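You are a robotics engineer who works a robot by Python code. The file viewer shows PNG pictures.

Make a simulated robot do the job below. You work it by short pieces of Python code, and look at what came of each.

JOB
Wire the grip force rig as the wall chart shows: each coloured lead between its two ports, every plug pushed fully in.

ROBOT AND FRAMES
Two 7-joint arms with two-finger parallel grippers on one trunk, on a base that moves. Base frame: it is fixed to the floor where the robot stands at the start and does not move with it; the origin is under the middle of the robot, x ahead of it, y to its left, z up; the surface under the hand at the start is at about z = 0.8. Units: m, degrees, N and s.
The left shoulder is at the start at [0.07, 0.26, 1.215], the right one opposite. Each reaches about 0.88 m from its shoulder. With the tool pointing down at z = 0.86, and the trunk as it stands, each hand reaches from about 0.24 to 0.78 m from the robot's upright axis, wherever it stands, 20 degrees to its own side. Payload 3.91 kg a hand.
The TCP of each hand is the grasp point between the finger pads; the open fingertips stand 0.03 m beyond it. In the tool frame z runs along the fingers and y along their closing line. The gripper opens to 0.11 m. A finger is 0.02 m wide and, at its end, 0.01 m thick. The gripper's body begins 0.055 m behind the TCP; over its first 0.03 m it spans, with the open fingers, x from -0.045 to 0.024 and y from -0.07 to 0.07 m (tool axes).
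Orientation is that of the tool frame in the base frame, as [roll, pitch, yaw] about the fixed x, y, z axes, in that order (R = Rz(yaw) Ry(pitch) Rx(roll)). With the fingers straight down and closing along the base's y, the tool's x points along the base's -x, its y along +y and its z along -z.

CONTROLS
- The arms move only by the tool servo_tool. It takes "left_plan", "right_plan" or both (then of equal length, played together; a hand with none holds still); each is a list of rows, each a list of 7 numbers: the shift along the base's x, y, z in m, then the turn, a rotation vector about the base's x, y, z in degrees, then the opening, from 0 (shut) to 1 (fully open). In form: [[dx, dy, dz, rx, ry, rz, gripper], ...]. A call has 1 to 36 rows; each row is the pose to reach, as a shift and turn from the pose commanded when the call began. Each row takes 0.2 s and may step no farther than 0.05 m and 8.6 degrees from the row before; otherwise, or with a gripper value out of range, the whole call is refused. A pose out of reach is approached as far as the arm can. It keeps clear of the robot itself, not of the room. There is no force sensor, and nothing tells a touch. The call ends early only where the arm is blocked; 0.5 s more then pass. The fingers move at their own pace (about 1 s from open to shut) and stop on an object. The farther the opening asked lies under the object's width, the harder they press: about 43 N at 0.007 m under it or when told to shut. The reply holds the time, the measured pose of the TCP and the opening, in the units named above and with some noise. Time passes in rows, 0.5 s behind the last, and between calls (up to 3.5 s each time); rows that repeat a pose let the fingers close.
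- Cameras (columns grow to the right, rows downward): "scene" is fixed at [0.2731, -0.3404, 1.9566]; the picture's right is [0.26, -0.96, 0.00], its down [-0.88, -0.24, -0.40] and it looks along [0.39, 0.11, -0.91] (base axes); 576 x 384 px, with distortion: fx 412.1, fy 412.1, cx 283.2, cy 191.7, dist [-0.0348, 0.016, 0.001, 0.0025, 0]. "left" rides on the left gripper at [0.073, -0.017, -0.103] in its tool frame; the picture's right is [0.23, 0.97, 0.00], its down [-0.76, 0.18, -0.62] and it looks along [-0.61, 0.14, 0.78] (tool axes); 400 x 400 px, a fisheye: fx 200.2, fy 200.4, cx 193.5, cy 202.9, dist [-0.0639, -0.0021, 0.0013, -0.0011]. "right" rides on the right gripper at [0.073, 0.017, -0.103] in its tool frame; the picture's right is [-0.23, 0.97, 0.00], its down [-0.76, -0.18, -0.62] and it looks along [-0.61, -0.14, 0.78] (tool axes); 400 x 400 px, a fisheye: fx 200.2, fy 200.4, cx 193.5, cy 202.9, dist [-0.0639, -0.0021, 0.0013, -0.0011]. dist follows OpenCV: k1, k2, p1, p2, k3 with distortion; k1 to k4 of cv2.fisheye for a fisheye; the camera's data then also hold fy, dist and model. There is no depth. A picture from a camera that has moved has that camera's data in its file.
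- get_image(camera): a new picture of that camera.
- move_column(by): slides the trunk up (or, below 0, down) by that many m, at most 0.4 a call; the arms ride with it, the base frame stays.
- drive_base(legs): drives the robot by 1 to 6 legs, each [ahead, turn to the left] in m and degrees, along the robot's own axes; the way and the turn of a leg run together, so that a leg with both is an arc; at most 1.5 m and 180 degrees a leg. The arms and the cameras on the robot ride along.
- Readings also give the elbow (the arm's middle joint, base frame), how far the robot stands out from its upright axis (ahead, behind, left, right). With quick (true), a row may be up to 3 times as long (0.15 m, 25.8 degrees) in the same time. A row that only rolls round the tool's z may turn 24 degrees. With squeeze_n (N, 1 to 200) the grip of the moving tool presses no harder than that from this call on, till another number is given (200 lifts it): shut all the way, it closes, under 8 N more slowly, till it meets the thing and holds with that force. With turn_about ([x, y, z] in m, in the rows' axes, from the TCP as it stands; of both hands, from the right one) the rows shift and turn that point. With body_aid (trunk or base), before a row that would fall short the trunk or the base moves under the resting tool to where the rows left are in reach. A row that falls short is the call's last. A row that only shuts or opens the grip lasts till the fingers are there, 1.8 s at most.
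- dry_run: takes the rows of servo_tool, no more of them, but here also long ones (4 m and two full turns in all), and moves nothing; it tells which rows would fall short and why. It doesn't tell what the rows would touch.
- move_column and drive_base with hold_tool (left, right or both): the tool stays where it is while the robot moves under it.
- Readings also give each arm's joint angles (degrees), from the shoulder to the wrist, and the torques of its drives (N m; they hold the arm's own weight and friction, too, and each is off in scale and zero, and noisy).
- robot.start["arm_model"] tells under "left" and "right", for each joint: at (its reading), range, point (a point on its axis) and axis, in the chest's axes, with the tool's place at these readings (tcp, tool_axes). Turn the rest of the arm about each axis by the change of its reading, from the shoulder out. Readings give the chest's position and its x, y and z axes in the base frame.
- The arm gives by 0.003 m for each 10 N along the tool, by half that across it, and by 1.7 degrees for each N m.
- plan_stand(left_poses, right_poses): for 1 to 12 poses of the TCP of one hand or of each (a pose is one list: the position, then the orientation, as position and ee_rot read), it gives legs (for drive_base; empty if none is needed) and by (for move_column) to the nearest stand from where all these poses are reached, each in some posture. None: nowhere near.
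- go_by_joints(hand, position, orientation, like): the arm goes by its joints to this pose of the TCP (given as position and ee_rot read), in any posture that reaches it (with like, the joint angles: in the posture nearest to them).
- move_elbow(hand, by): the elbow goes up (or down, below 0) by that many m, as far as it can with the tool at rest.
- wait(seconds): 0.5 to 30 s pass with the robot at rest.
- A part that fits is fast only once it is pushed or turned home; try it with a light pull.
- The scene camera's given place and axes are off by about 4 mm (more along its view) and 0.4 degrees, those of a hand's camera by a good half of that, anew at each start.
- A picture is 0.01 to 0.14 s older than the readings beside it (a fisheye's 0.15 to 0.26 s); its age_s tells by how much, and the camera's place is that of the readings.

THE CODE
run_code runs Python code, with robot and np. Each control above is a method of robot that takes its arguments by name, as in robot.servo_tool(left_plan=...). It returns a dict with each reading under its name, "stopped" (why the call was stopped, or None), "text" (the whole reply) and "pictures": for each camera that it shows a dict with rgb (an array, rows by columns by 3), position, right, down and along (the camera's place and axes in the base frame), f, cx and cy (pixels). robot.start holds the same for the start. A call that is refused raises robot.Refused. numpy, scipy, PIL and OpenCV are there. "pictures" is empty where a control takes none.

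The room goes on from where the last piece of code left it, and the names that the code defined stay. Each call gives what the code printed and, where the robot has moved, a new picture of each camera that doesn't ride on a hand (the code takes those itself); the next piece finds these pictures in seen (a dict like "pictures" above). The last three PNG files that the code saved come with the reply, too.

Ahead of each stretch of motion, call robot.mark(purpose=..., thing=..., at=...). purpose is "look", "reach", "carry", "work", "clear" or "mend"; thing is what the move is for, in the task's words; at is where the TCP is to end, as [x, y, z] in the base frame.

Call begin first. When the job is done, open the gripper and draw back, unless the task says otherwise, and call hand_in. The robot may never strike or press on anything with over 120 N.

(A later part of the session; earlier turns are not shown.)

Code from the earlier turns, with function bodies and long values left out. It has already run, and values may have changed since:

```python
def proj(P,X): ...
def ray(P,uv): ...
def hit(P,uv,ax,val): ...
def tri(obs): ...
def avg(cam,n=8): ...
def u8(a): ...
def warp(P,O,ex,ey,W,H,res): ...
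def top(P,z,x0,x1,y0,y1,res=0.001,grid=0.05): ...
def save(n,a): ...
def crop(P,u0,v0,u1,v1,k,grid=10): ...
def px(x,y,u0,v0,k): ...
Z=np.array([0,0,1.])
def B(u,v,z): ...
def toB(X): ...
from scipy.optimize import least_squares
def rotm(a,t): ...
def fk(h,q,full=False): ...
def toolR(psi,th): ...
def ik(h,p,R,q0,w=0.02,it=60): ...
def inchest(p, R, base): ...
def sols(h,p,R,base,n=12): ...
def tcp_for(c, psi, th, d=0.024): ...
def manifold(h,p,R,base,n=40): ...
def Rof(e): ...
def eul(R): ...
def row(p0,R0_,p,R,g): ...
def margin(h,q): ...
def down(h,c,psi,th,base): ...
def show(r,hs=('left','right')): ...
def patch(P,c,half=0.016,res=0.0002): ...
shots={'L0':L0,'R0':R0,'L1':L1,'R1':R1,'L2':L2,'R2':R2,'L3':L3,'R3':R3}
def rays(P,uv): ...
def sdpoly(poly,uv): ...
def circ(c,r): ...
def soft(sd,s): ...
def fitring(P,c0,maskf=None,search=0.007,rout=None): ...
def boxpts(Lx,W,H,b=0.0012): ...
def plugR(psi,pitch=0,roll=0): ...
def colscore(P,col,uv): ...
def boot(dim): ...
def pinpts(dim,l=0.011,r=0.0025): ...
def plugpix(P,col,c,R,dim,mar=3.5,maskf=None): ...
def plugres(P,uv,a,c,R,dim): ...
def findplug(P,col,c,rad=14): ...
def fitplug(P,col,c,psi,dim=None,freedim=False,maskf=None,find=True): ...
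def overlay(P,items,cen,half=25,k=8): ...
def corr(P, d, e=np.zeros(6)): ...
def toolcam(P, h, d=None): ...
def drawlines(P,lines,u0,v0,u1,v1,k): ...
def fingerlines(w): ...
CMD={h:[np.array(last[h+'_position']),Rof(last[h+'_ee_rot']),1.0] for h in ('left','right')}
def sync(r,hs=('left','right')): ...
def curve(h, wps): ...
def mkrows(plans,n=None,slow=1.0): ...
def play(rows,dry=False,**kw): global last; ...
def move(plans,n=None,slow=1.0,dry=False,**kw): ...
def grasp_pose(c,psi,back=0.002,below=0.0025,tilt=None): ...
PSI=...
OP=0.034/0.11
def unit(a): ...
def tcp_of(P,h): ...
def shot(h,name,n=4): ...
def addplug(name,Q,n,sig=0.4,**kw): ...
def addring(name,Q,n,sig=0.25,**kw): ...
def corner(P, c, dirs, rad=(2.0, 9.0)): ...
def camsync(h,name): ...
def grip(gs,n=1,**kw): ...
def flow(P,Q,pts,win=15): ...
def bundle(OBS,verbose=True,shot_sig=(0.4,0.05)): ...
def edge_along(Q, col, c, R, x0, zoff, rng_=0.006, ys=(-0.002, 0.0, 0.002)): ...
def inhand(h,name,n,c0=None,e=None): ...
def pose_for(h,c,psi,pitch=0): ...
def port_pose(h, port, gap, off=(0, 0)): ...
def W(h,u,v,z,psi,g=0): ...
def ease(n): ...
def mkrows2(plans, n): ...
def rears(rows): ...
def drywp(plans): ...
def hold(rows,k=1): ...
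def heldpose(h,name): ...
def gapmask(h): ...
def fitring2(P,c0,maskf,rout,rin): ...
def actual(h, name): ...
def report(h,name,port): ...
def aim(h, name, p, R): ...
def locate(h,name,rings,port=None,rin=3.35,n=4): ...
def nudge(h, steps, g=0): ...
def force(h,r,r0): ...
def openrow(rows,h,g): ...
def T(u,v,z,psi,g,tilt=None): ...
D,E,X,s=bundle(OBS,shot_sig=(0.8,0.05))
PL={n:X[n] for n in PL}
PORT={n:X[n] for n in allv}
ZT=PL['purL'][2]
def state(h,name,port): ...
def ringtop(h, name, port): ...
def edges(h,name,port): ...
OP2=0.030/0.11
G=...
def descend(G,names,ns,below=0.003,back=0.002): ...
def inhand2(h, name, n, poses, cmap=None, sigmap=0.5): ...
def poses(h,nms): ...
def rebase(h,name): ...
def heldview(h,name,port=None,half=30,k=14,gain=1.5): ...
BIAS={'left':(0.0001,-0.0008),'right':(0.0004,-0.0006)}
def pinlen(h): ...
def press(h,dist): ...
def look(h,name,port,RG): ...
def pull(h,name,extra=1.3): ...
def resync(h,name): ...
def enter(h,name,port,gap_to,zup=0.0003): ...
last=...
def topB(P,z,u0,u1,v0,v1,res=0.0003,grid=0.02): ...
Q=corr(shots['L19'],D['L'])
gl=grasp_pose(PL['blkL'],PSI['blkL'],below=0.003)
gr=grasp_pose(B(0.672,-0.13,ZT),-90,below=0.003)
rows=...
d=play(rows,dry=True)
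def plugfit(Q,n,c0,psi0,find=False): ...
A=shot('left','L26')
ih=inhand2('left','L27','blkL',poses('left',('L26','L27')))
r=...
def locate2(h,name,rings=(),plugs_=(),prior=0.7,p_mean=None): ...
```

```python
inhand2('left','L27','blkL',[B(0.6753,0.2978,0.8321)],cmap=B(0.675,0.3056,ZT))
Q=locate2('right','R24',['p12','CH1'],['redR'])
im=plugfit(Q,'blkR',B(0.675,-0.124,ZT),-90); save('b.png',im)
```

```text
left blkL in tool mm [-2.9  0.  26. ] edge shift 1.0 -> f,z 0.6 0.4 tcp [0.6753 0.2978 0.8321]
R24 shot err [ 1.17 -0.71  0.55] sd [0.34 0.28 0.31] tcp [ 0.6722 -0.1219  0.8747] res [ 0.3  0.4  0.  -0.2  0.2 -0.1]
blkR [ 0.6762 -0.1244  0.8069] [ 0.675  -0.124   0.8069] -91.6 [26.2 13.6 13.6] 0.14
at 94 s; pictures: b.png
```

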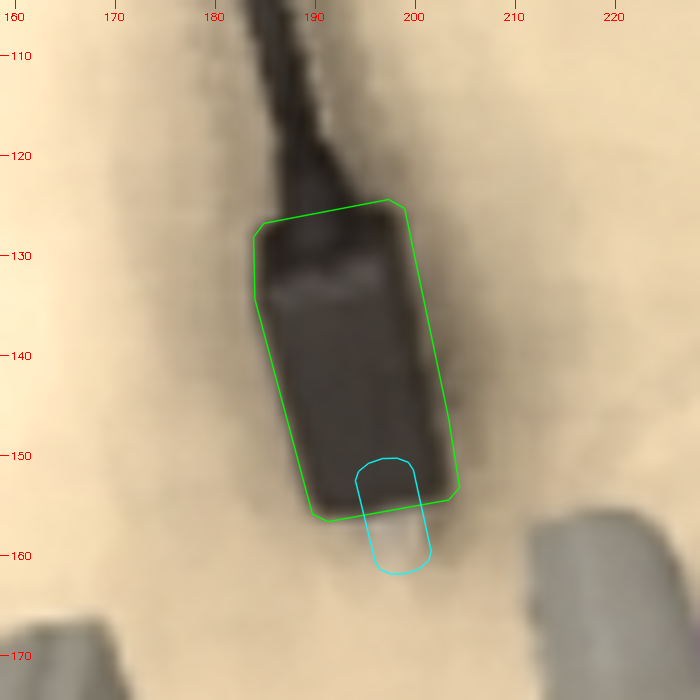

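```python
def descend(G,names,ns,below=0.003,back=0.002,g=None):
    plans={}
    for h,nm,n in zip(('left','right'),names,ns):
        if n is None: continue
        c,psi=G[n]; p,R=grasp_pose(c,psi,back=back,below=below); pa,Ra=actual(h,nm)
        za=pa[2] if nm in E else (pa[2]+last[h+'_position'][2])/2; d=p-pa; d[2]=p[2]-za
        gg=CMD[h][2] if g is None else g
        plans[h]=[(CMD[h][0]+d*np.array([0.9,0.9,0.45]),(R@Ra.T)@CMD[h][1],gg),(CMD[h][0]+d,(R@Ra.T)@CMD[h][1],gg)]
    return hold(mkrows2(plans,5),1)
G['blkR']=(B(0.676,-0.1246,ZT),-91); PL['blkR']=G['blkR'][0]; PSI['blkR']=-91
robot.mark(purpose='reach',thing='black lead right plug',at=list(grasp_pose(*G['blkR'])[0]))
r=play(descend(G,(None,'R24'),(None,'blkR'),g=0.026/0.11))
Bq=shot('right','R25')
if not r['stopped']: r=grip({'right':0})
B2=shot('right','R26')
locate2('right','R26',['p12','CH1'],['redR'],p_mean=np.mean(poses('right',('R25','R26')),0),prior=0.6)
ih=inhand2('right','R26','blkR',[actual('right','R26')[0]])
save('c.png',np.hstack([crop(Bq,160,140,230,210,10),ih])*1.4)
```

```text
left uvz [0.671  0.3825 0.8442] meas-cmd mm [-1.   0.   0.1] deg [ 0.14 -0.07  0.28] w 0.0129 q [17, 12, -1, 76, 2, -92, 82]
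right uvz [ 0.6768 -0.116   0.8333] meas-cmd mm [0.9 0.3 1.4] deg [-0.24  0.33 -0.02] w 0.0261 q [22, -4, -28, 69, -24, -98, 146]
t 95.0 chest z 1.3895
R25 tcp [ 0.6767 -0.1154  0.8325] -cmd mm [0.7 0.9 0.6] deg [-0.24  0.27  0.13]
left uvz [0.6712 0.3824 0.8443] meas-cmd mm [-0.9 -0.   0.2] deg [ 0.14 -0.07  0.28] w 0.0129 q [17, 12, -1, 76, 2, -92, 82]
right uvz [ 0.677  -0.1158  0.8332] meas-cmd mm [1.  0.5 1.3] deg [-0.14  0.23 -0.  ] w 0.0127 q [22, -4, -28, 69, -24, -98, 146]
t 95.8 chest z 1.3895
R26 tcp [ 0.677  -0.1153  0.8324] -cmd mm [1.  1.  0.5] deg [-0.24  0.26  0.13]
skip p12 0.63 41.4
skip CH1 0.41 23.4
R26 shot err [-0.11 -0.51  0.6 ] sd [0.58 0.48 0.49] tcp [ 0.6769 -0.1158  0.833 ] res [0.1 0.3]
right blkR in tool mm [-2.2  0.  27.7] edge shift -1.3 -> f,z -0.8 -0.5 tcp [ 0.6769 -0.1158  0.833 ]
at 96 s; pictures: scene, c.png
```

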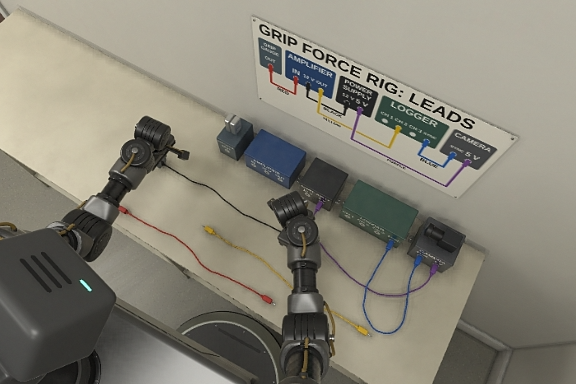

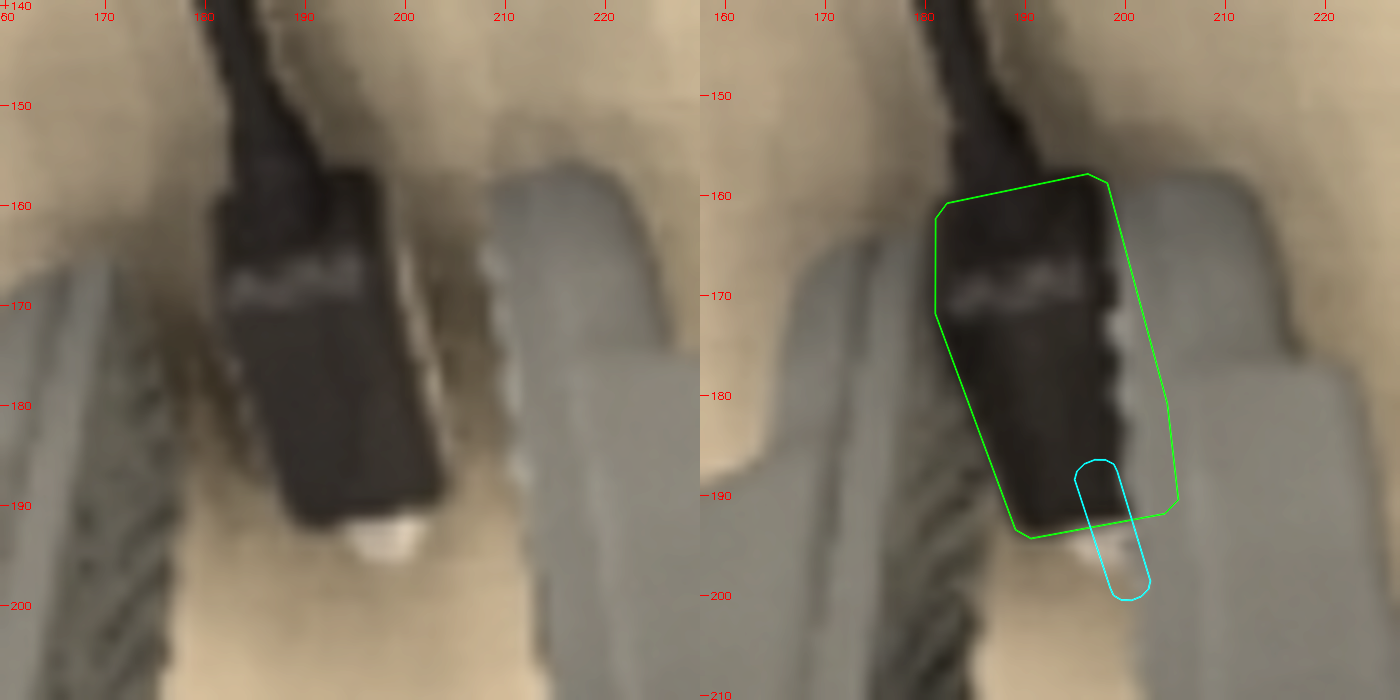

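```python
rebase('right','R26')
pr=port_pose('right','p12',0.0135,off=(BIAS['right'][0],BIAS['right'][1]+0.0003))
carry={'left':[W('left',0.674,0.375,0.84,88),W('left',0.69,0.30,0.858,65),W('left',0.71,0.255,0.858,42),W('left',0.715,0.245,0.857,36)],
       'right':[W('right',0.676,-0.120,0.840,-89),W('right',0.69,-0.085,0.856,-50),W('right',0.74,-0.066,0.845,-8),pr+(0,)]}
rows=hold(mkrows2(carry,18),2); print(rears(rows))
d=play(rows,dry=True)
d2=drywp({'left':carry['left']+[carry['left'][-1]],'right':carry['right']+[port_pose('right','p12',-0.012)+(0,)]})
if 'every row' in d['text'] and 'every row' in d2['text']:
    robot.mark(purpose='carry',thing='black lead to power supply 12 V',at=list(pr[0]))
    r=play(rows); r0=r
    RG=['aOUT','a12','aIN','CH1','CH2','CH3']
    locate('right','R27',RG,port='p12'); report('right','R27','p12')
    save('b.png',heldview('right','R27','p12')); save('a.png',crop(shots['R27'],0,0,400,400,2,0))
```

```text
[0.463 0.448 0.429 0.41  0.391 0.374 0.359 0.348 0.34  0.333 0.327 0.322
 0.316 0.309 0.303 0.301 0.302 0.302 0.302 0.302]
dry 20 rows: every row is in reach
dry 5 rows: every row is in reach
left uvz [0.7072 0.2393 0.8839] meas-cmd mm [-1.  -0.7  2.1] deg [ 0.04 -0.01  0.11] w 0.0129 q [17, 5, -7, 86, -16, -93, 54]
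right uvz [ 0.7695 -0.063   0.8661] meas-cmd mm [-0.7  0.8 -0.1] deg [ 0.52  0.49 -0.53] w 0.0127 q [40, -2, -39, 53, -52, -70, 92]
t 99.9 chest z 1.3893
R27 tcp [ 0.7691 -0.064   0.8666] -cmd mm [-1.  -0.2  0.4] deg [ 0.48  0.39 -0.5 ]
partial ring d mm [ 0.   -0.55  0.02] [8.8  3.13] 194 7.0
shot err [ 0.75  0.21 -0.31] [-0.09 -0.01  0.01] res px [ 0.01  0.01 -0.03  0.   -0.13 -0.02  0.01  0.06 -0.01  0.06 -0.05  0.06
  0.19 -0.23]
R27 p12 gap mm 13.9 tip off v,z mm [ 0.26 -0.38] yaw,pitch [-0.65 -0.39]
at 100 s; pictures: scene, b.png, a.png
```

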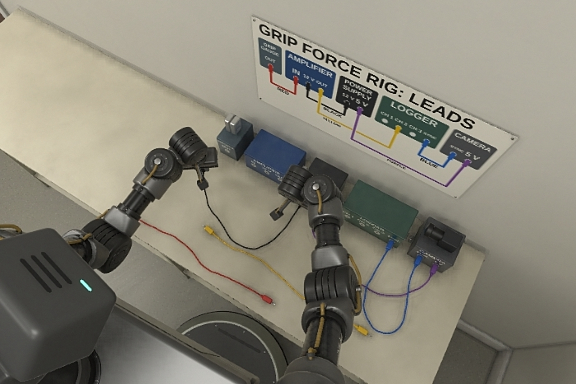

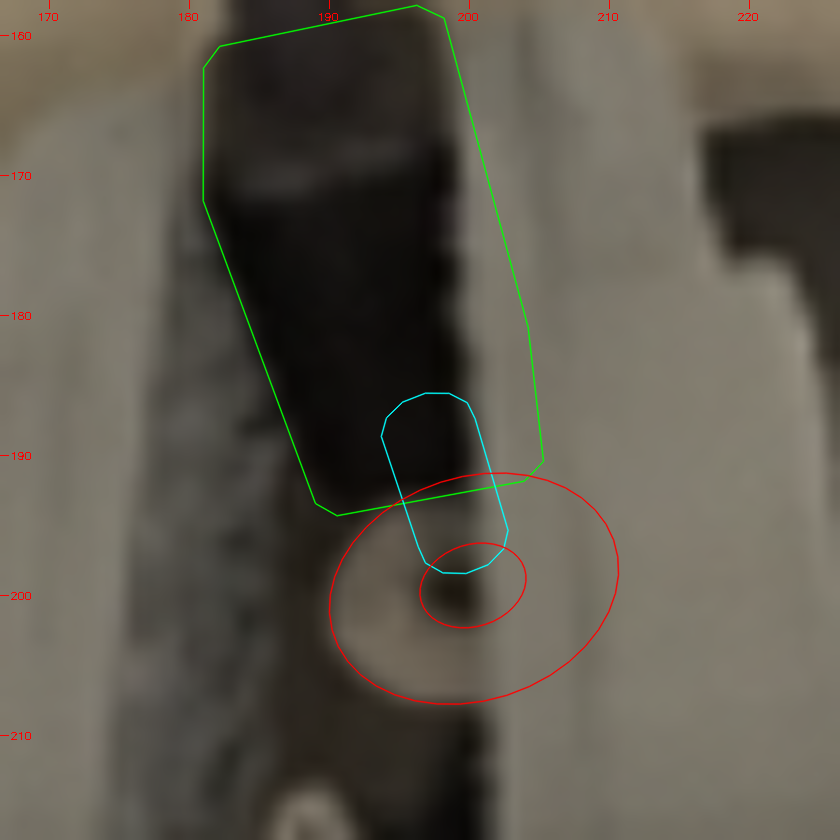

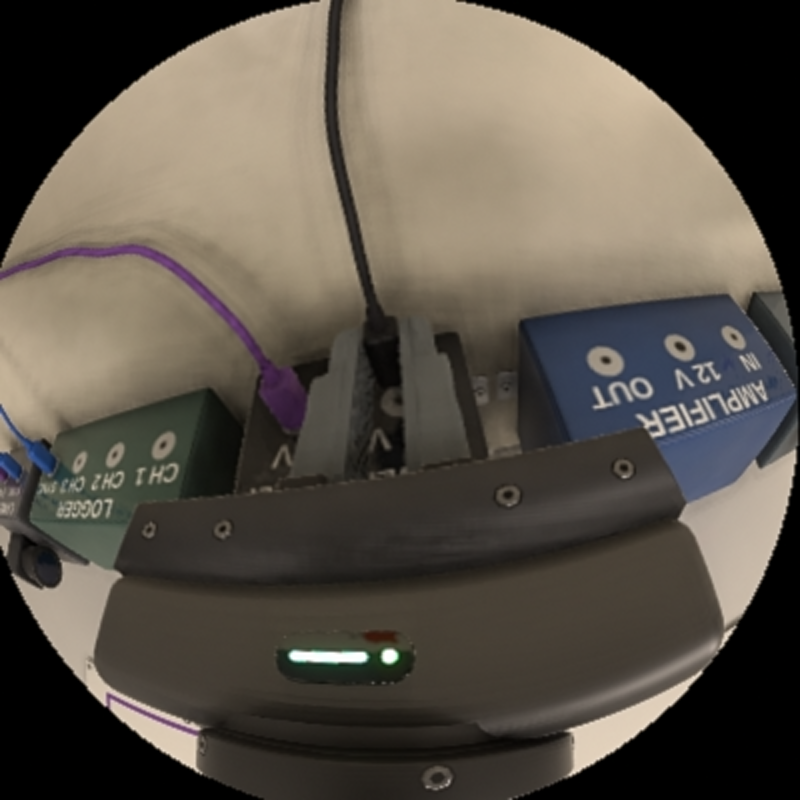

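```python
def seat(h,name,port,RG,thing,zup=0.0003):
    global r
    pl_=pinlen(h); k=int(name[1:]); N=lambda i:'%s%d'%(name[0],k+i)
    robot.mark(purpose='work',thing=thing,at=list(port_pose(h,port,0)[0]))
    r=enter(h,name,port,pl_-0.0058,zup); ims=[look(h,N(1),port,RG)]; ok=False
    if not r['stopped'] and state(h,N(1),port)[0]<pl_*1e3-2.2 and force(h,r,r0)[0]<9.5:
        r=press(h,pl_*1e3-5.8+11); ims.append(look(h,N(2),port,RG)); edges(h,N(2),port)
        if not r['stopped'] and state(h,N(2),port)[0]<1.2:
            robot.mark(purpose='work',thing='light pull: '+thing,at=list(port_pose(h,port,0)[0]))
            r=pull(h,N(2),2.5); ims.append(look(h,N(3),port,RG)); edges(h,N(3),port); ok=True
    save('b.png',np.hstack(ims)*2.0); return ok
print(seat('right','R27','p12',RG,'black plug into power supply 12 V'))
```

```text
left uvz [0.7067 0.2395 0.8843] meas-cmd mm [-1.6 -0.6  2.5] deg [ 0.04 -0.01  0.11] w 0.0129 q [17, 5, -7, 86, -16, -93, 54]
right uvz [ 0.7769 -0.0628  0.8656] meas-cmd mm [-2.8  1.  -0.5] deg [ 0.23  0.88 -0.17] w 0.0127 q [42, -2, -40, 50, -51, -69, 90]
t 101.2 chest z 1.3888
R28 tcp [ 0.7778 -0.0628  0.8666] -cmd mm [-1.9  1.   0.5] deg [ 0.26  0.92 -0.22]
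shot err [-0.64 -0.86 -0.48] [-0.11  0.01 -0.  ] res px [ 0.04 -0.03  0.01  0.   -0.17 -0.08 -0.02  0.05  0.03 -0.02 -0.09  0.07]
R28 p12 gap mm 6.8 tip off v,z mm [ 0.48 -0.7 ] yaw,pitch [ 0.11 -0.54]
force [5.7 0.1 0.4]
left uvz [0.7049 0.2386 0.8847] meas-cmd mm [-3.3 -1.5  2.9] deg [ 0.16 -0.17  0.21] w 0.0129 q [17, 5, -7, 86, -16, -93, 54]
right uvz [ 0.7831 -0.0631  0.8672] meas-cmd mm [-11.7   0.7   1.1] deg [ 0.02  1.58 -0.01] w 0.0127 q [44, -3, -41, 45, -50, -67, 87]
t 102.7 chest z 1.3899
R29 tcp [ 0.7831 -0.0632  0.8671] -cmd mm [-11.7   0.7   1. ] deg [0.13 1.56 0.06]
shot err [ 1.11 -0.69 -0.76] [-0.12 -0.01  0.01] res px [ 0.06 -0.01 -0.02  0.02 -0.23 -0.08  0.04  0.04  0.04  0.02 -0.07  0.06]
R29 p12 gap mm -0.1 tip off v,z mm [ 0.37 -0.76] yaw,pitch [ 0.41 -1.16]
force [23.5  0.6 -0.6]
R29 plug edge 5.2 ring edge 8.6 mm [ 7.  7.  7.  7.  6.  5.  8. 14. 22. 26. 22.  9.  2.  1.  2.  3.  3.  3.]
left uvz [0.7079 0.2385 0.8833] meas-cmd mm [-0.3 -1.6  1.5] deg [-0.08  0.15  0.11] w 0.0129 q [17, 5, -7, 86, -16, -93, 54]
right uvz [ 0.7826 -0.0631  0.8667] meas-cmd mm [0.8 0.7 0.6] deg [ 0.42  0.58 -0.33] w 0.0127 q [43, -2, -42, 49, -51, -67, 90]
t 103.8 chest z 1.3896
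R30 tcp [ 0.7841 -0.0636  0.8663] -cmd mm [2.4 0.2 0.2] deg [ 0.41  0.32 -0.25]
shot err [-0.46 -0.35 -0.43] [-0.13  0.   -0.01] res px [ 0.11 -0.04 -0.01  0.01 -0.25 -0.06  0.05  0.02 -0.02  0.01 -0.14  0.07]
R30 p12 gap mm -0.0 tip off v,z mm [ 0.2  -0.59] yaw,pitch [0.08 0.06]
force [-4.  -0.8  2. ]
R30 plug edge 5.2 ring edge 8.4 mm [ 6.  6.  6.  5.  6.  5.  7. 13. 19. 22. 17.  8.  2.  1.  2.  3.  3.  2.]
True
at 104 s; pictures: scene, b.png
```

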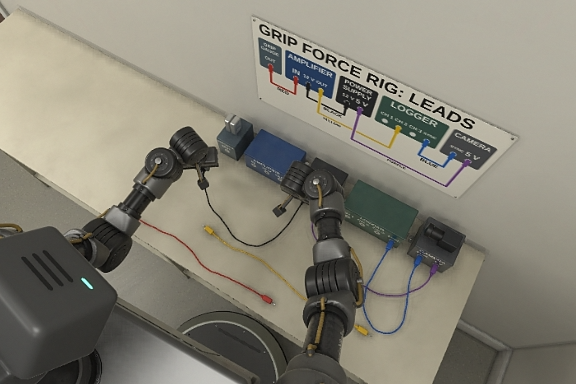

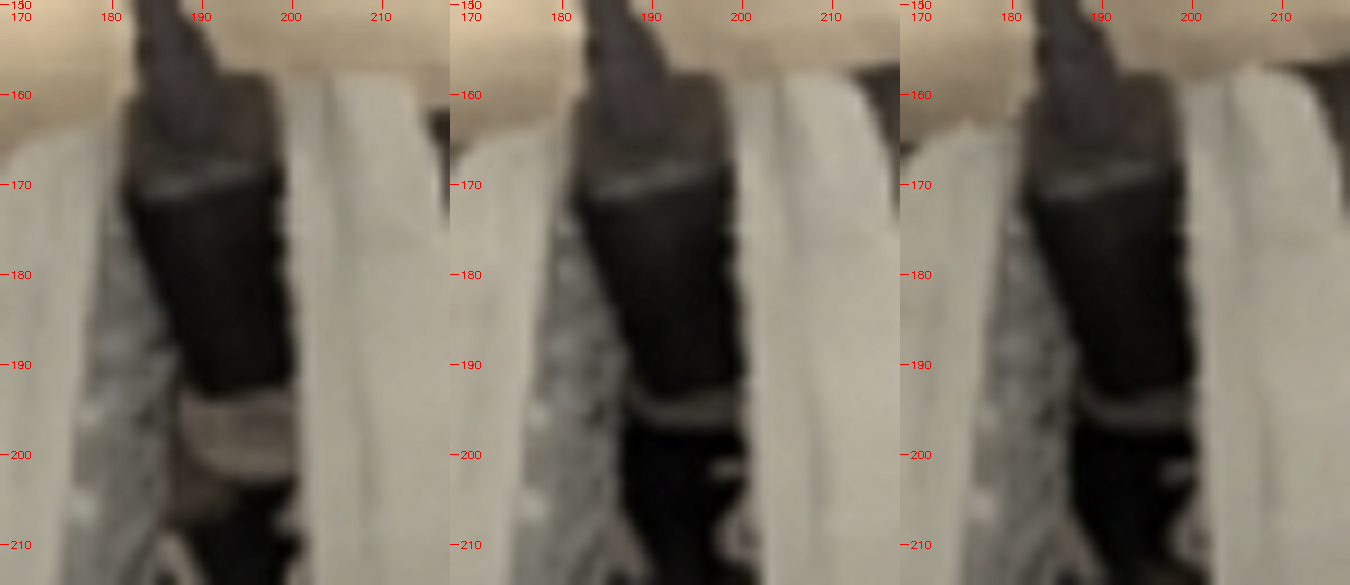

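```python
OP4=0.026/0.11
gr=grasp_pose(PL['yelR'],PSI['yelR'],below=0.003)
u_,v_,z_=toB(CMD['right'][0])
planR=[T(u_-0.010,v_,z_+0.035,0,OP4),T(0.71,-0.15,0.912,-18,OP4),T(0.585,-0.32,0.90,-72,OP4),(gr[0]+Z*0.035,gr[1],OP4)]
pl_=port_pose('left','a12',0.0135,off=(BIAS['left'][0],-0.0005+0.0003))
planL=[W('left',0.716,0.24,0.857,35),W('left',0.725,0.19,0.855,27),W('left',0.752,0.09,0.844,5),pl_+(0,)]
g0=CMD['right'][2]; CMD['right'][2]=OP4
rows=hold(openrow(mkrows2({'left':planL,'right':planR},18),'right',OP4),2); CMD['right'][2]=g0
d=play(rows,dry=True)
if 'every row' in d['text']:
    robot.mark(purpose='carry',thing='black lead to amplifier 12 V',at=list(pl_[0]))
    r=play(rows); r0=r
    RG=['aOUT','gOUT','aIN','CH1','CH2']
    locate('left','L28',RG,port='a12'); report('left','L28','a12')
    Bq=shot('right','R31')
    save('b.png',heldview('left','L28','a12')); save('a.png',np.hstack([crop(shots['L28'],0,0,400,400,2,0),crop(Bq,0,0,400,400,2,0)]))
```

```text
dry 21 rows: every row is in reach
left uvz [0.7705 0.0773 0.8647] meas-cmd mm [0.3 0.1 0.1] deg [0.03 0.06 0.17] w 0.0129 q [30, -2, -22, 63, -28, -79, 46]
right uvz [ 0.5495 -0.3696  0.8685] meas-cmd mm [-1.9  1.4  0.2] deg [ 0.59 -0.22  0.04] w 0.0258 q [-6, -3, 21, 111, -46, -107, 120]
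t 108.6 chest z 1.3911
L28 tcp [0.7707 0.0779 0.8659] -cmd mm [0.5 0.7 1.4] deg [0.08 0.03 0.11]
skip aIN 0.8611666 10.567718108750617
skip CH1 0.0 0.0
skip CH2 0.0 0.0
partial ring d mm [-0.    2.91  1.72] [7.83 2.21] 225 11.5
shot err [ 0.45 -1.6  -1.01] [-0.    0.01 -0.03] res px [ 0.12  0.05 -0.02  0.07 -0.62 -0.59]
L28 a12 gap mm 12.6 tip off v,z mm [-0.78  0.11] yaw,pitch [-0.08 -0.04]
R31 tcp [ 0.5492 -0.3716  0.869 ] -cmd mm [-2.2 -0.7  0.7] deg [ 0.38 -0.07  0.04]
at 109 s; pictures: scene, b.png, a.png
```

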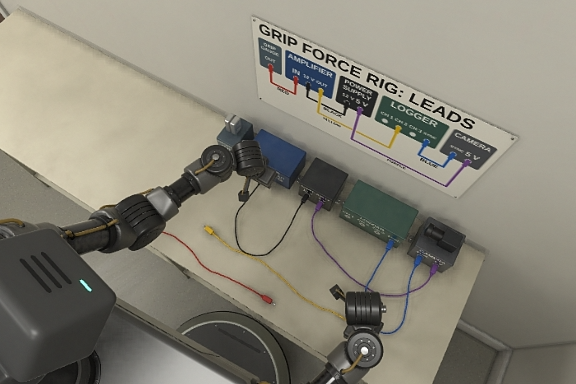

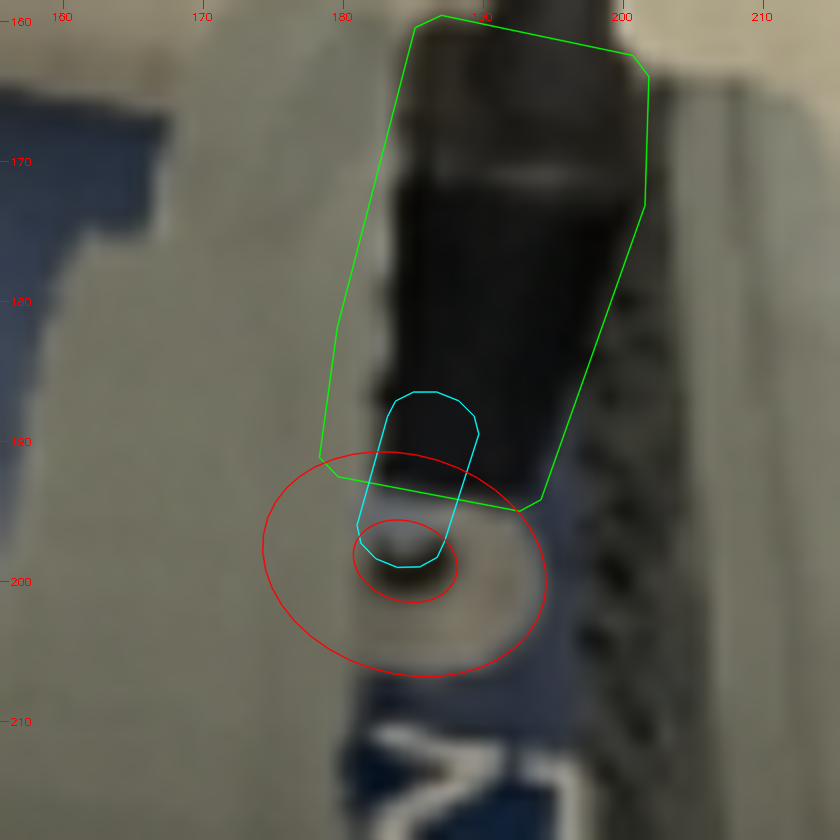

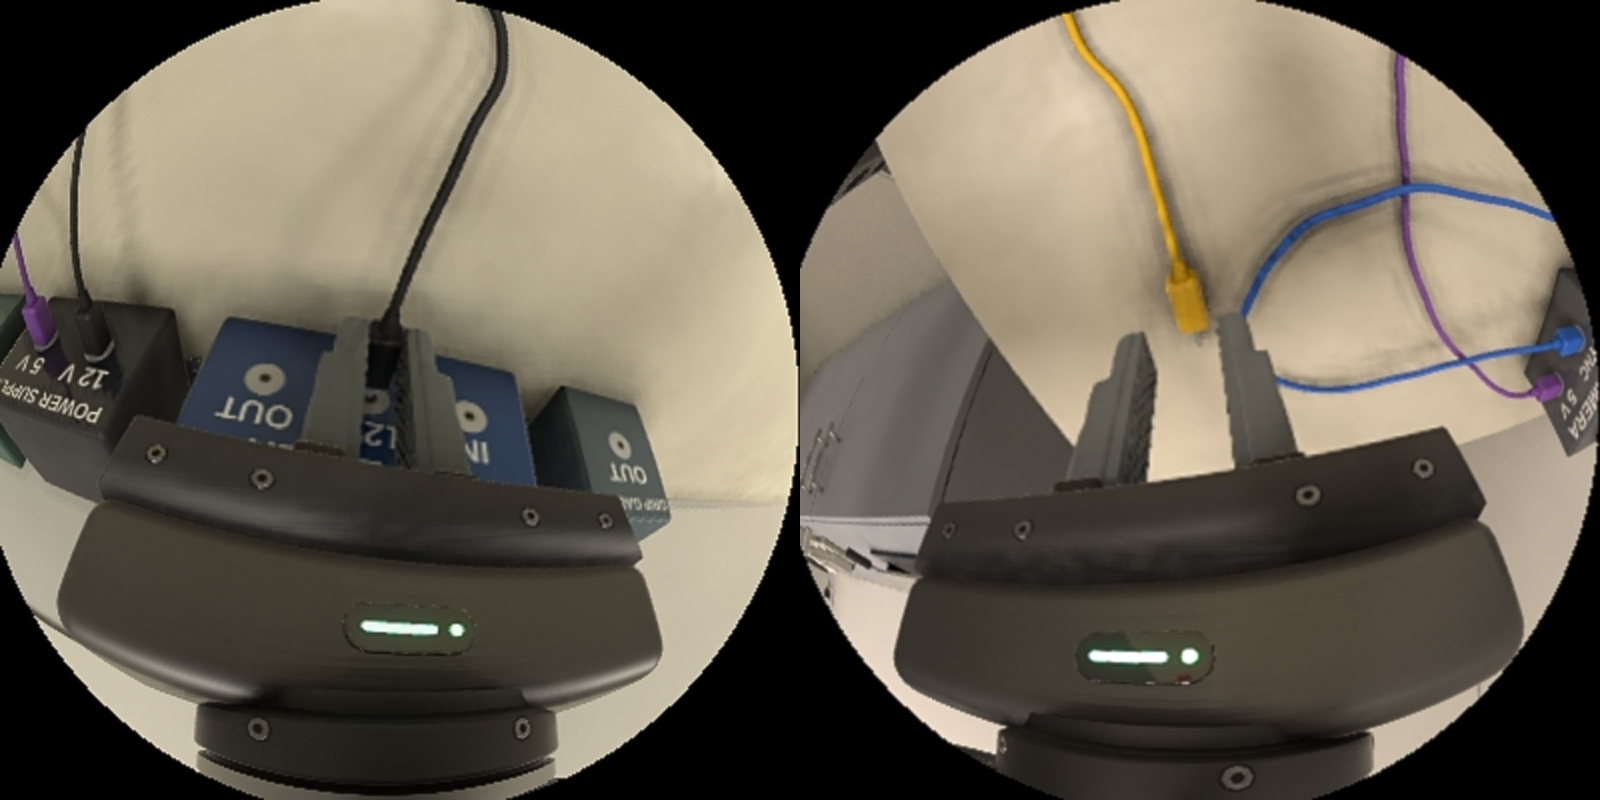

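```python
BIAS['left']=(0.0001,-0.0005)
RG=['aOUT','gOUT']
locate2('left','L28',RG,p_mean=(tcp_of(shots['L28'],'left')[0]+np.array(last['left_position']))/2); report('left','L28','a12')
print(seat('left','L28','a12',RG,'black plug into amplifier 12 V'))
```

```text
L28 shot err [ 0.42 -1.39 -0.96] sd [0.29 0.31 0.29] tcp [0.7711 0.0764 0.865 ] res [-0.  -0.1 -0.5  0.1]
L28 a12 gap mm 12.6 tip off v,z mm [-0.64  0.18] yaw,pitch [-0.1  -0.03]
left uvz [0.7746 0.0771 0.8652] meas-cmd mm [-3.9 -0.9  1. ] deg [0.19 0.29 0.35] w 0.0129 q [32, -3, -23, 60, -28, -78, 46]
right uvz [ 0.549  -0.3695  0.8688] meas-cmd mm [-2.4  1.4  0.5] deg [ 0.49 -0.31  0.16] w 0.0258 q [-6, -3, 21, 111, -46, -107, 120]
t 109.9 chest z 1.3903
L29 tcp [0.7772 0.079  0.8653] -cmd mm [-1.4  1.   1.1] deg [0.22 0.27 0.17]
shot err [-0.7  -1.73 -0.67] [-0.02  0.02 -0.02] res px [-0.05 -0.05 -0.02 -0.01]
L29 a12 gap mm 7.4 tip off v,z mm [ 0.19 -0.29] yaw,pitch [-0.07 -0.25]
force [ 3.9 -0.  -1.1]
left uvz [0.7814 0.0781 0.866 ] meas-cmd mm [-12.4   0.1   1.8] deg [0.58 1.09 0.13] w 0.0129 q [34, -3, -23, 56, -27, -77, 45]
right uvz [ 0.5469 -0.3693  0.8701] meas-cmd mm [-4.5  1.7  1.8] deg [ 0.38 -0.6   0.02] w 0.0258 q [-6, -3, 21, 111, -46, -107, 120]
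t 111.5 chest z 1.3904
L30 tcp [0.7844 0.0778 0.8664] -cmd mm [-9.4 -0.1  2.3] deg [0.4  0.97 0.04]
shot err [-0.53 -0.59 -1.57] [-0.    0.02 -0.03] res px [ 0.01 -0.09 -0.05  0.03]
L30 a12 gap mm 0.3 tip off v,z mm [ 0.2  -0.47] yaw,pitch [-0.21 -0.97]
force [23.9  3.  -4.7]
L30 plug edge 13.6 ring edge 15.0 mm [ 9.  8.  8.  9.  9.  8.  9. 20. 34. 37. 36. 29. 11.  6.  9. 21. 53. 35.]
left uvz [0.781  0.0782 0.8655] meas-cmd mm [-0.4  0.2  1.3] deg [0.09 0.09 0.23] w 0.0129 q [32, -3, -23, 59, -27, -77, 45]
right uvz [ 0.5513 -0.3702  0.8698] meas-cmd mm [-0.1  0.7  1.5] deg [ 0.59 -0.22 -0.06] w 0.0258 q [-6, -3, 21, 111, -46, -107, 120]
t 112.5 chest z 1.3894
L31 tcp [0.7823 0.0785 0.8659] -cmd mm [0.9 0.5 1.7] deg [ 0.19 -0.01  0.08]
shot err [ 0.89 -1.15 -1.25] [-0.05  0.   -0.  ] res px [ 0.01  0.07 -0.1  -0.13]
L31 a12 gap mm 0.5 tip off v,z mm [ 0.22 -0.17] yaw,pitch [-0.15  0.04]
force [-1.5 -0.3 -1.9]
L31 plug edge 13.3 ring edge 14.8 mm [ 9. 10. 10. 10. 11. 10. 12. 24. 36. 37. 37. 26.  9.  8.  9. 25. 55. 23.]
True
at 113 s; pictures: scene, b.png
```

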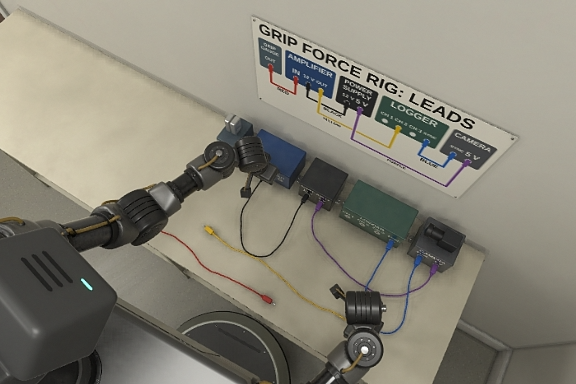

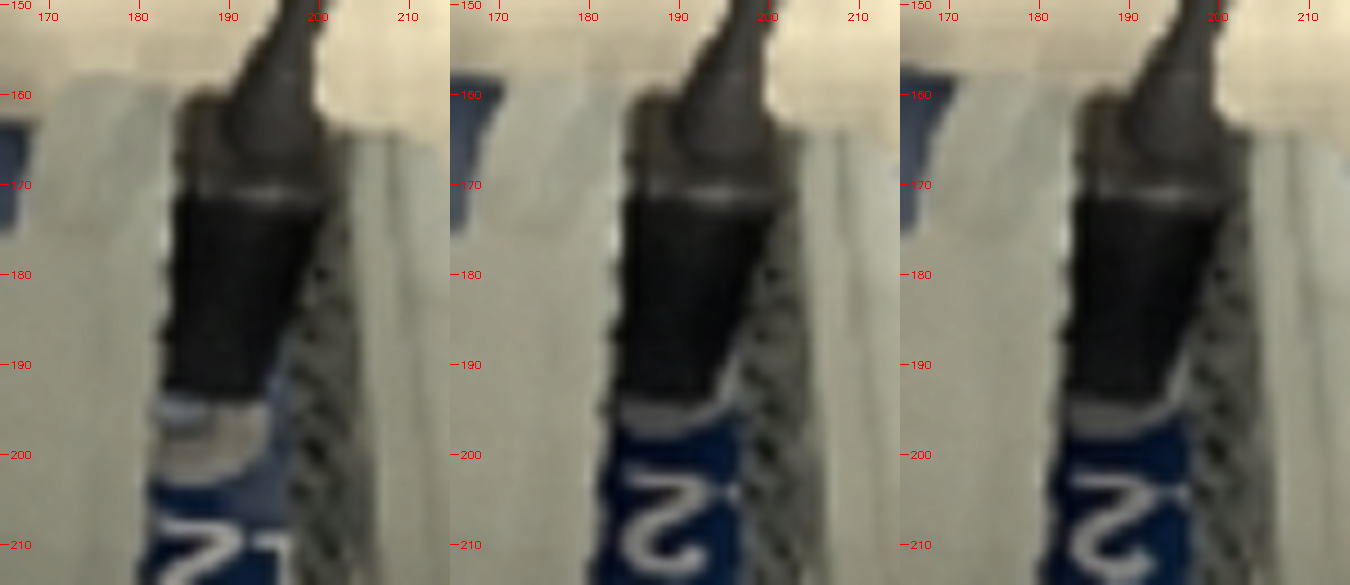

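```python
gl=grasp_pose(PL['yelL'],PSI['yelL'],below=0.003)
u_,v_,z_=toB(CMD['left'][0])
planL=[T(u_-0.010,v_,z_+0.035,0,OP2),T(0.71,0.10,0.908,18,OP2),T(0.60,0.122,0.888,70,OP2),(gl[0]+Z*0.03,gl[1],OP2)]
g0=CMD['left'][2]; CMD['left'][2]=OP2
rows=hold(openrow(mkrows2({'left':planL},15),'left',OP2),2); CMD['left'][2]=g0
d=play(rows,dry=True)
if 'every row' in d['text']:
    robot.mark(purpose='reach',thing='yellow lead plugs',at=list(gl[0]))
    r=play(rows)
    A=shot('left','L32'); Bq=shot('right','R32')
    save('a.png',np.hstack([crop(A,0,0,400,400,2,0),crop(Bq,0,0,400,400,2,0)]))
    save('b.png',np.hstack([plugfit(A,'yelL',PL['yelL'],PSI['yelL']),plugfit(Bq,'yelR',PL['yelR'],PSI['yelR'])]))
    S3=corr(avg('scene',4),D['S']); save('c.png',topB(S3,0.803,0.44,0.84,-0.5,0.3,0.0006,0.05))
```

```text
dry 21 rows: every row is in reach
left uvz [0.5702 0.1229 0.8633] meas-cmd mm [-1.1 -0.7  0. ] deg [0.   0.1  0.02] w 0.0296 q [8, 8, -36, 100, 2, -107, 116]
right uvz [ 0.5495 -0.371   0.8697] meas-cmd mm [-1.9 -0.1  1.4] deg [ 0.49 -0.21  0.04] w 0.0258 q [-6, -3, 21, 111, -46, -107, 120]
t 117.3 chest z 1.389
L32 tcp [0.5722 0.1229 0.8658] -cmd mm [ 0.8 -0.7  2.5] deg [ 0.16  0.   -0.1 ]
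R32 tcp [ 0.5493 -0.3716  0.8688] -cmd mm [-2.1 -0.7  0.5] deg [ 0.36 -0.07  0.08]
yelL [0.5725 0.1326 0.8069] [0.5717 0.1318 0.8069] 81.3 [26.3 12.9 12.9] 0.13
yelR [ 0.5506 -0.3802  0.8069] [ 0.5511 -0.3792  0.8069] -92.2 [26.4 12.9 12.9] 0.08
at 117 s; pictures: scene, a.png, b.png, c.png
```

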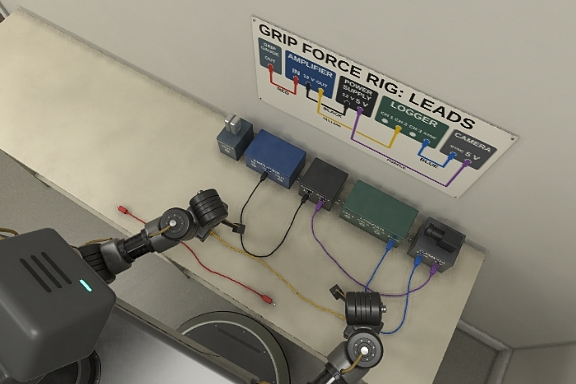

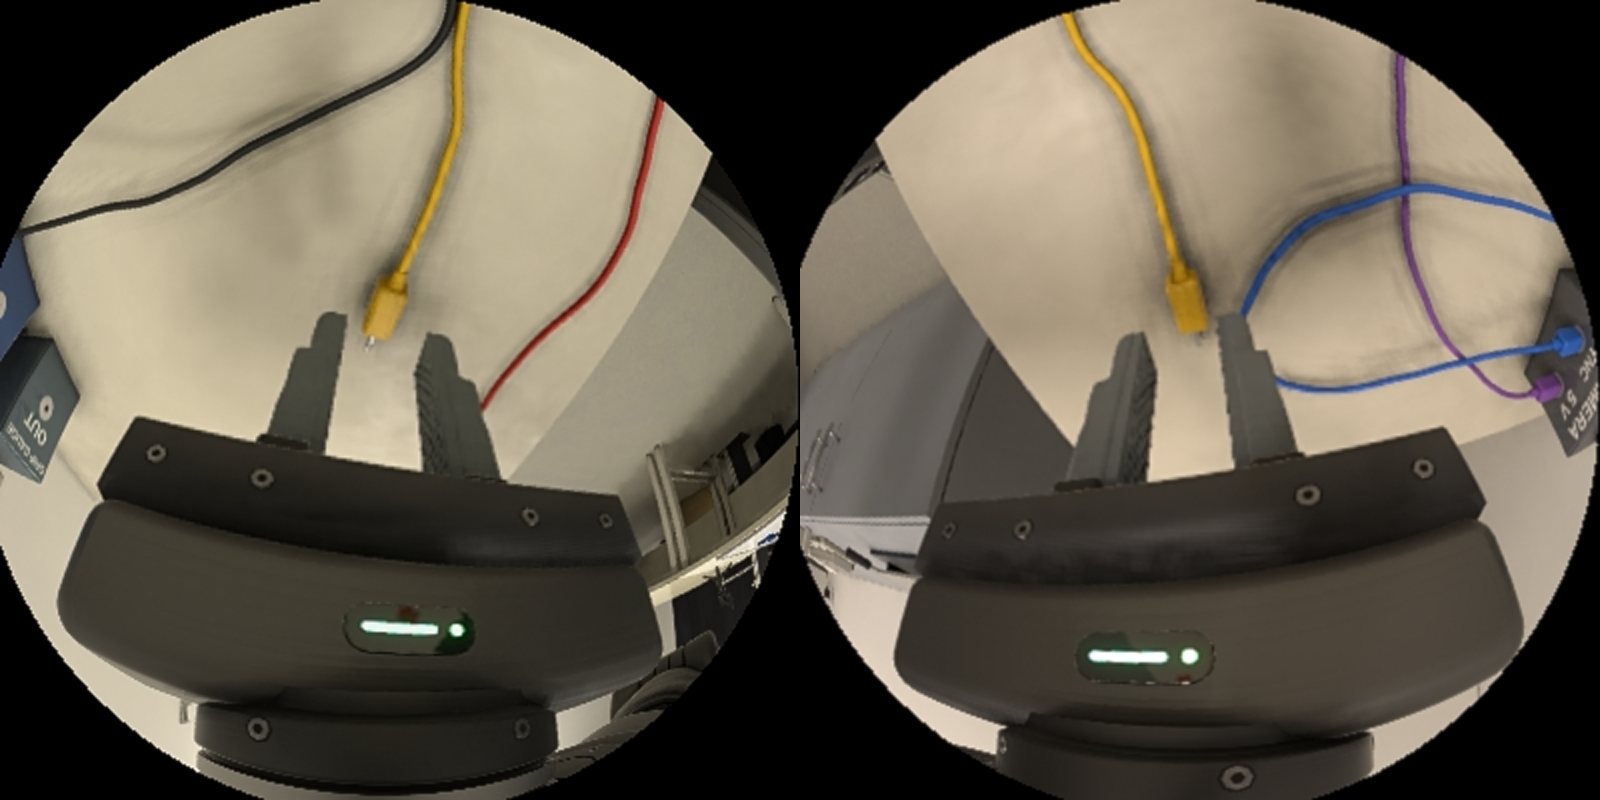

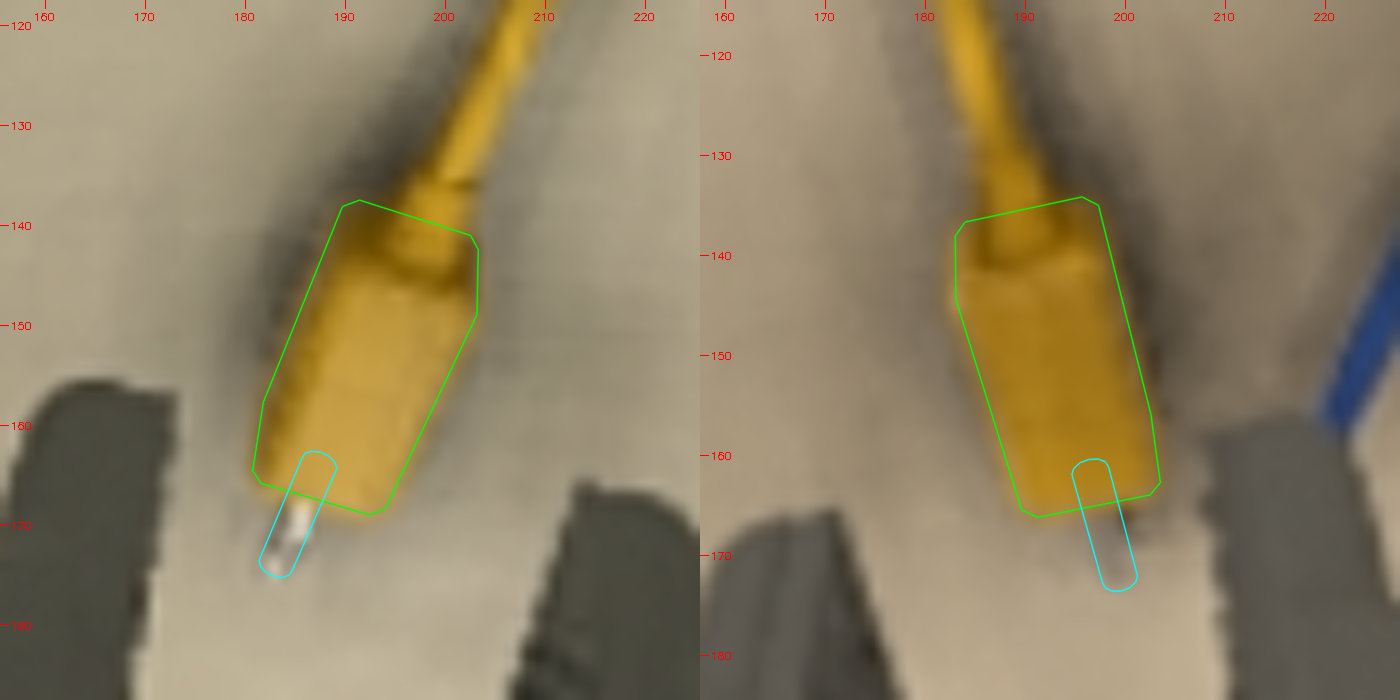

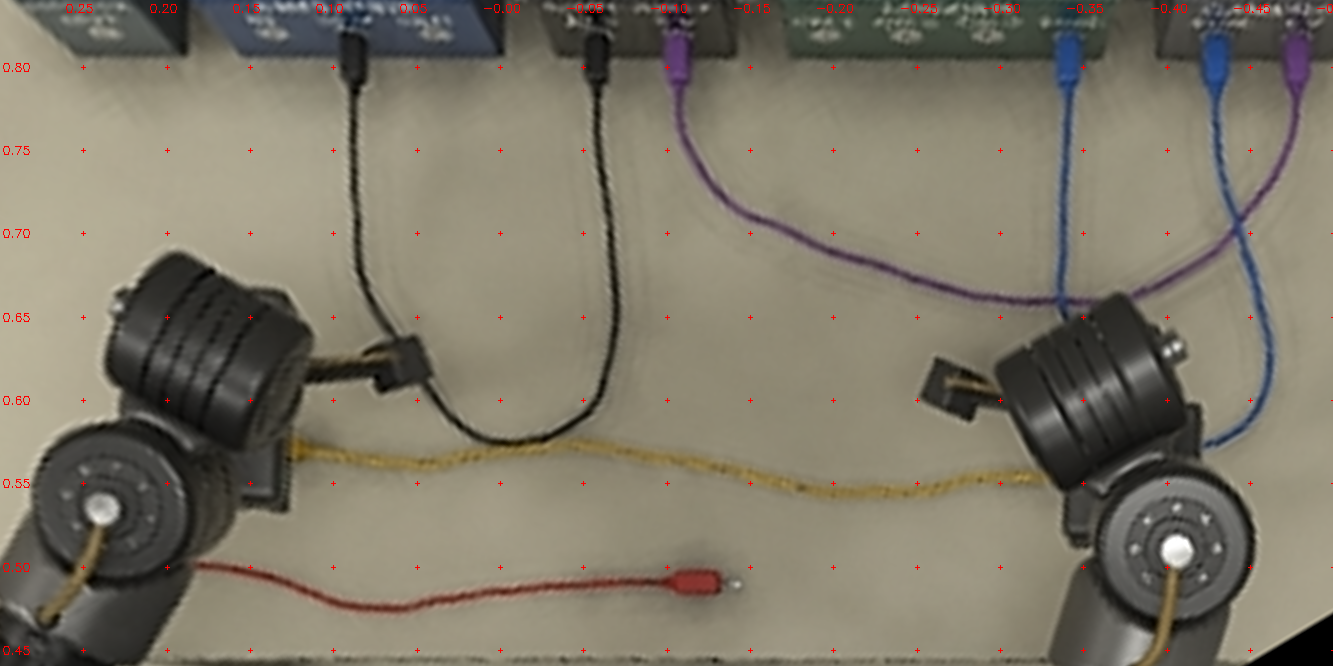

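```python
G['yelL']=(G['yelL'][0],82.0)
rows=descend(G,('L32','R32'),('yelL','yelR'))
r=play(rows)
A=shot('left','L33'); Bq=shot('right','R33')
if not r['stopped']: r=grip({'left':0,'right':0})
A2=shot('left','L34'); B2=shot('right','R34')
save('a.png',np.hstack([crop(shots[k],160,140,230,210,10) for k in ('L33','R33')]))
cl=plugfit(A,'yelL',G['yelL'][0],82); cr=plugfit(Bq,'yelR',PL['yelR'],-92)
save('c.png',np.hstack([crop(A2,0,0,400,400,2,0),crop(B2,0,0,400,400,2,0)]))
print(rows['left'][-1][:3],rows['right'][-1][:3])
save('b.png',np.hstack([inhand2('left','L34','yelL',poses('left',('L33','L34')),cmap=B(0.5722,0.1325,ZT),sigmap=0.8),inhand2('right','R34','yelR',poses('right',('R33','R34')))]))
```

```text
left uvz [0.5698 0.1246 0.8333] meas-cmd mm [-0.7 -0.4  1.3] deg [0.08 0.19 0.24] w 0.0296 q [7, 9, -37, 95, 1, -101, 113]
right uvz [ 0.552  -0.3712  0.8326] meas-cmd mm [-0.9  0.2  0.3] deg [ 0.06 -0.16 -0.34] w 0.0258 q [-6, 3, 13, 104, -46, -100, 130]
t 118.6 chest z 1.389
L33 tcp [0.5708 0.1249 0.8337] -cmd mm [ 0.2 -0.2  1.8] deg [0.35 0.14 0.32]
R33 tcp [ 0.5519 -0.3714  0.8326] -cmd mm [-1.1 -0.1  0.4] deg [ 0.03 -0.09 -0.26]
left uvz [0.5699 0.1247 0.8331] meas-cmd mm [-0.6 -0.4  1.1] deg [0.08 0.19 0.24] w 0.013 q [7, 9, -37, 95, 1, -101, 113]
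right uvz [ 0.5517 -0.3717  0.8335] meas-cmd mm [-1.3 -0.3  1.2] deg [ 0.06 -0.16 -0.34] w 0.0127 q [-6, 3, 13, 104, -46, -100, 130]
t 119.4 chest z 1.389
L34 tcp [0.5709 0.1249 0.8336] -cmd mm [ 0.3 -0.2  1.7] deg [0.34 0.14 0.32]
R34 tcp [ 0.5523 -0.3704  0.8321] -cmd mm [-0.7  1.  -0.1] deg [ 0.13 -0.25 -0.34]
yelL [0.5724 0.1315 0.8069] [0.5725 0.1326 0.8069] 81.3 [26.4 12.8 12.8] 0.15
yelR [ 0.5512 -0.3782  0.8069] [ 0.5511 -0.3792  0.8069] -91.8 [26.7 12.7 12.7] 0.13
[-0.0003275   0.00168049 -0.03127771] [ 0.00139008 -0.00079384 -0.03599449]
left yelL in tool mm [-2.5  0.  27.6] edge shift 0.5 -> f,z 0.4 0.1 tcp [0.5704 0.1248 0.8334]
right yelR in tool mm [-2.4 -0.  26.9] edge shift -0.0 -> f,z -0.0 -0.0 tcp [ 0.552  -0.3712  0.8327]
at 119 s; pictures: scene, a.png, c.png, b.png
```

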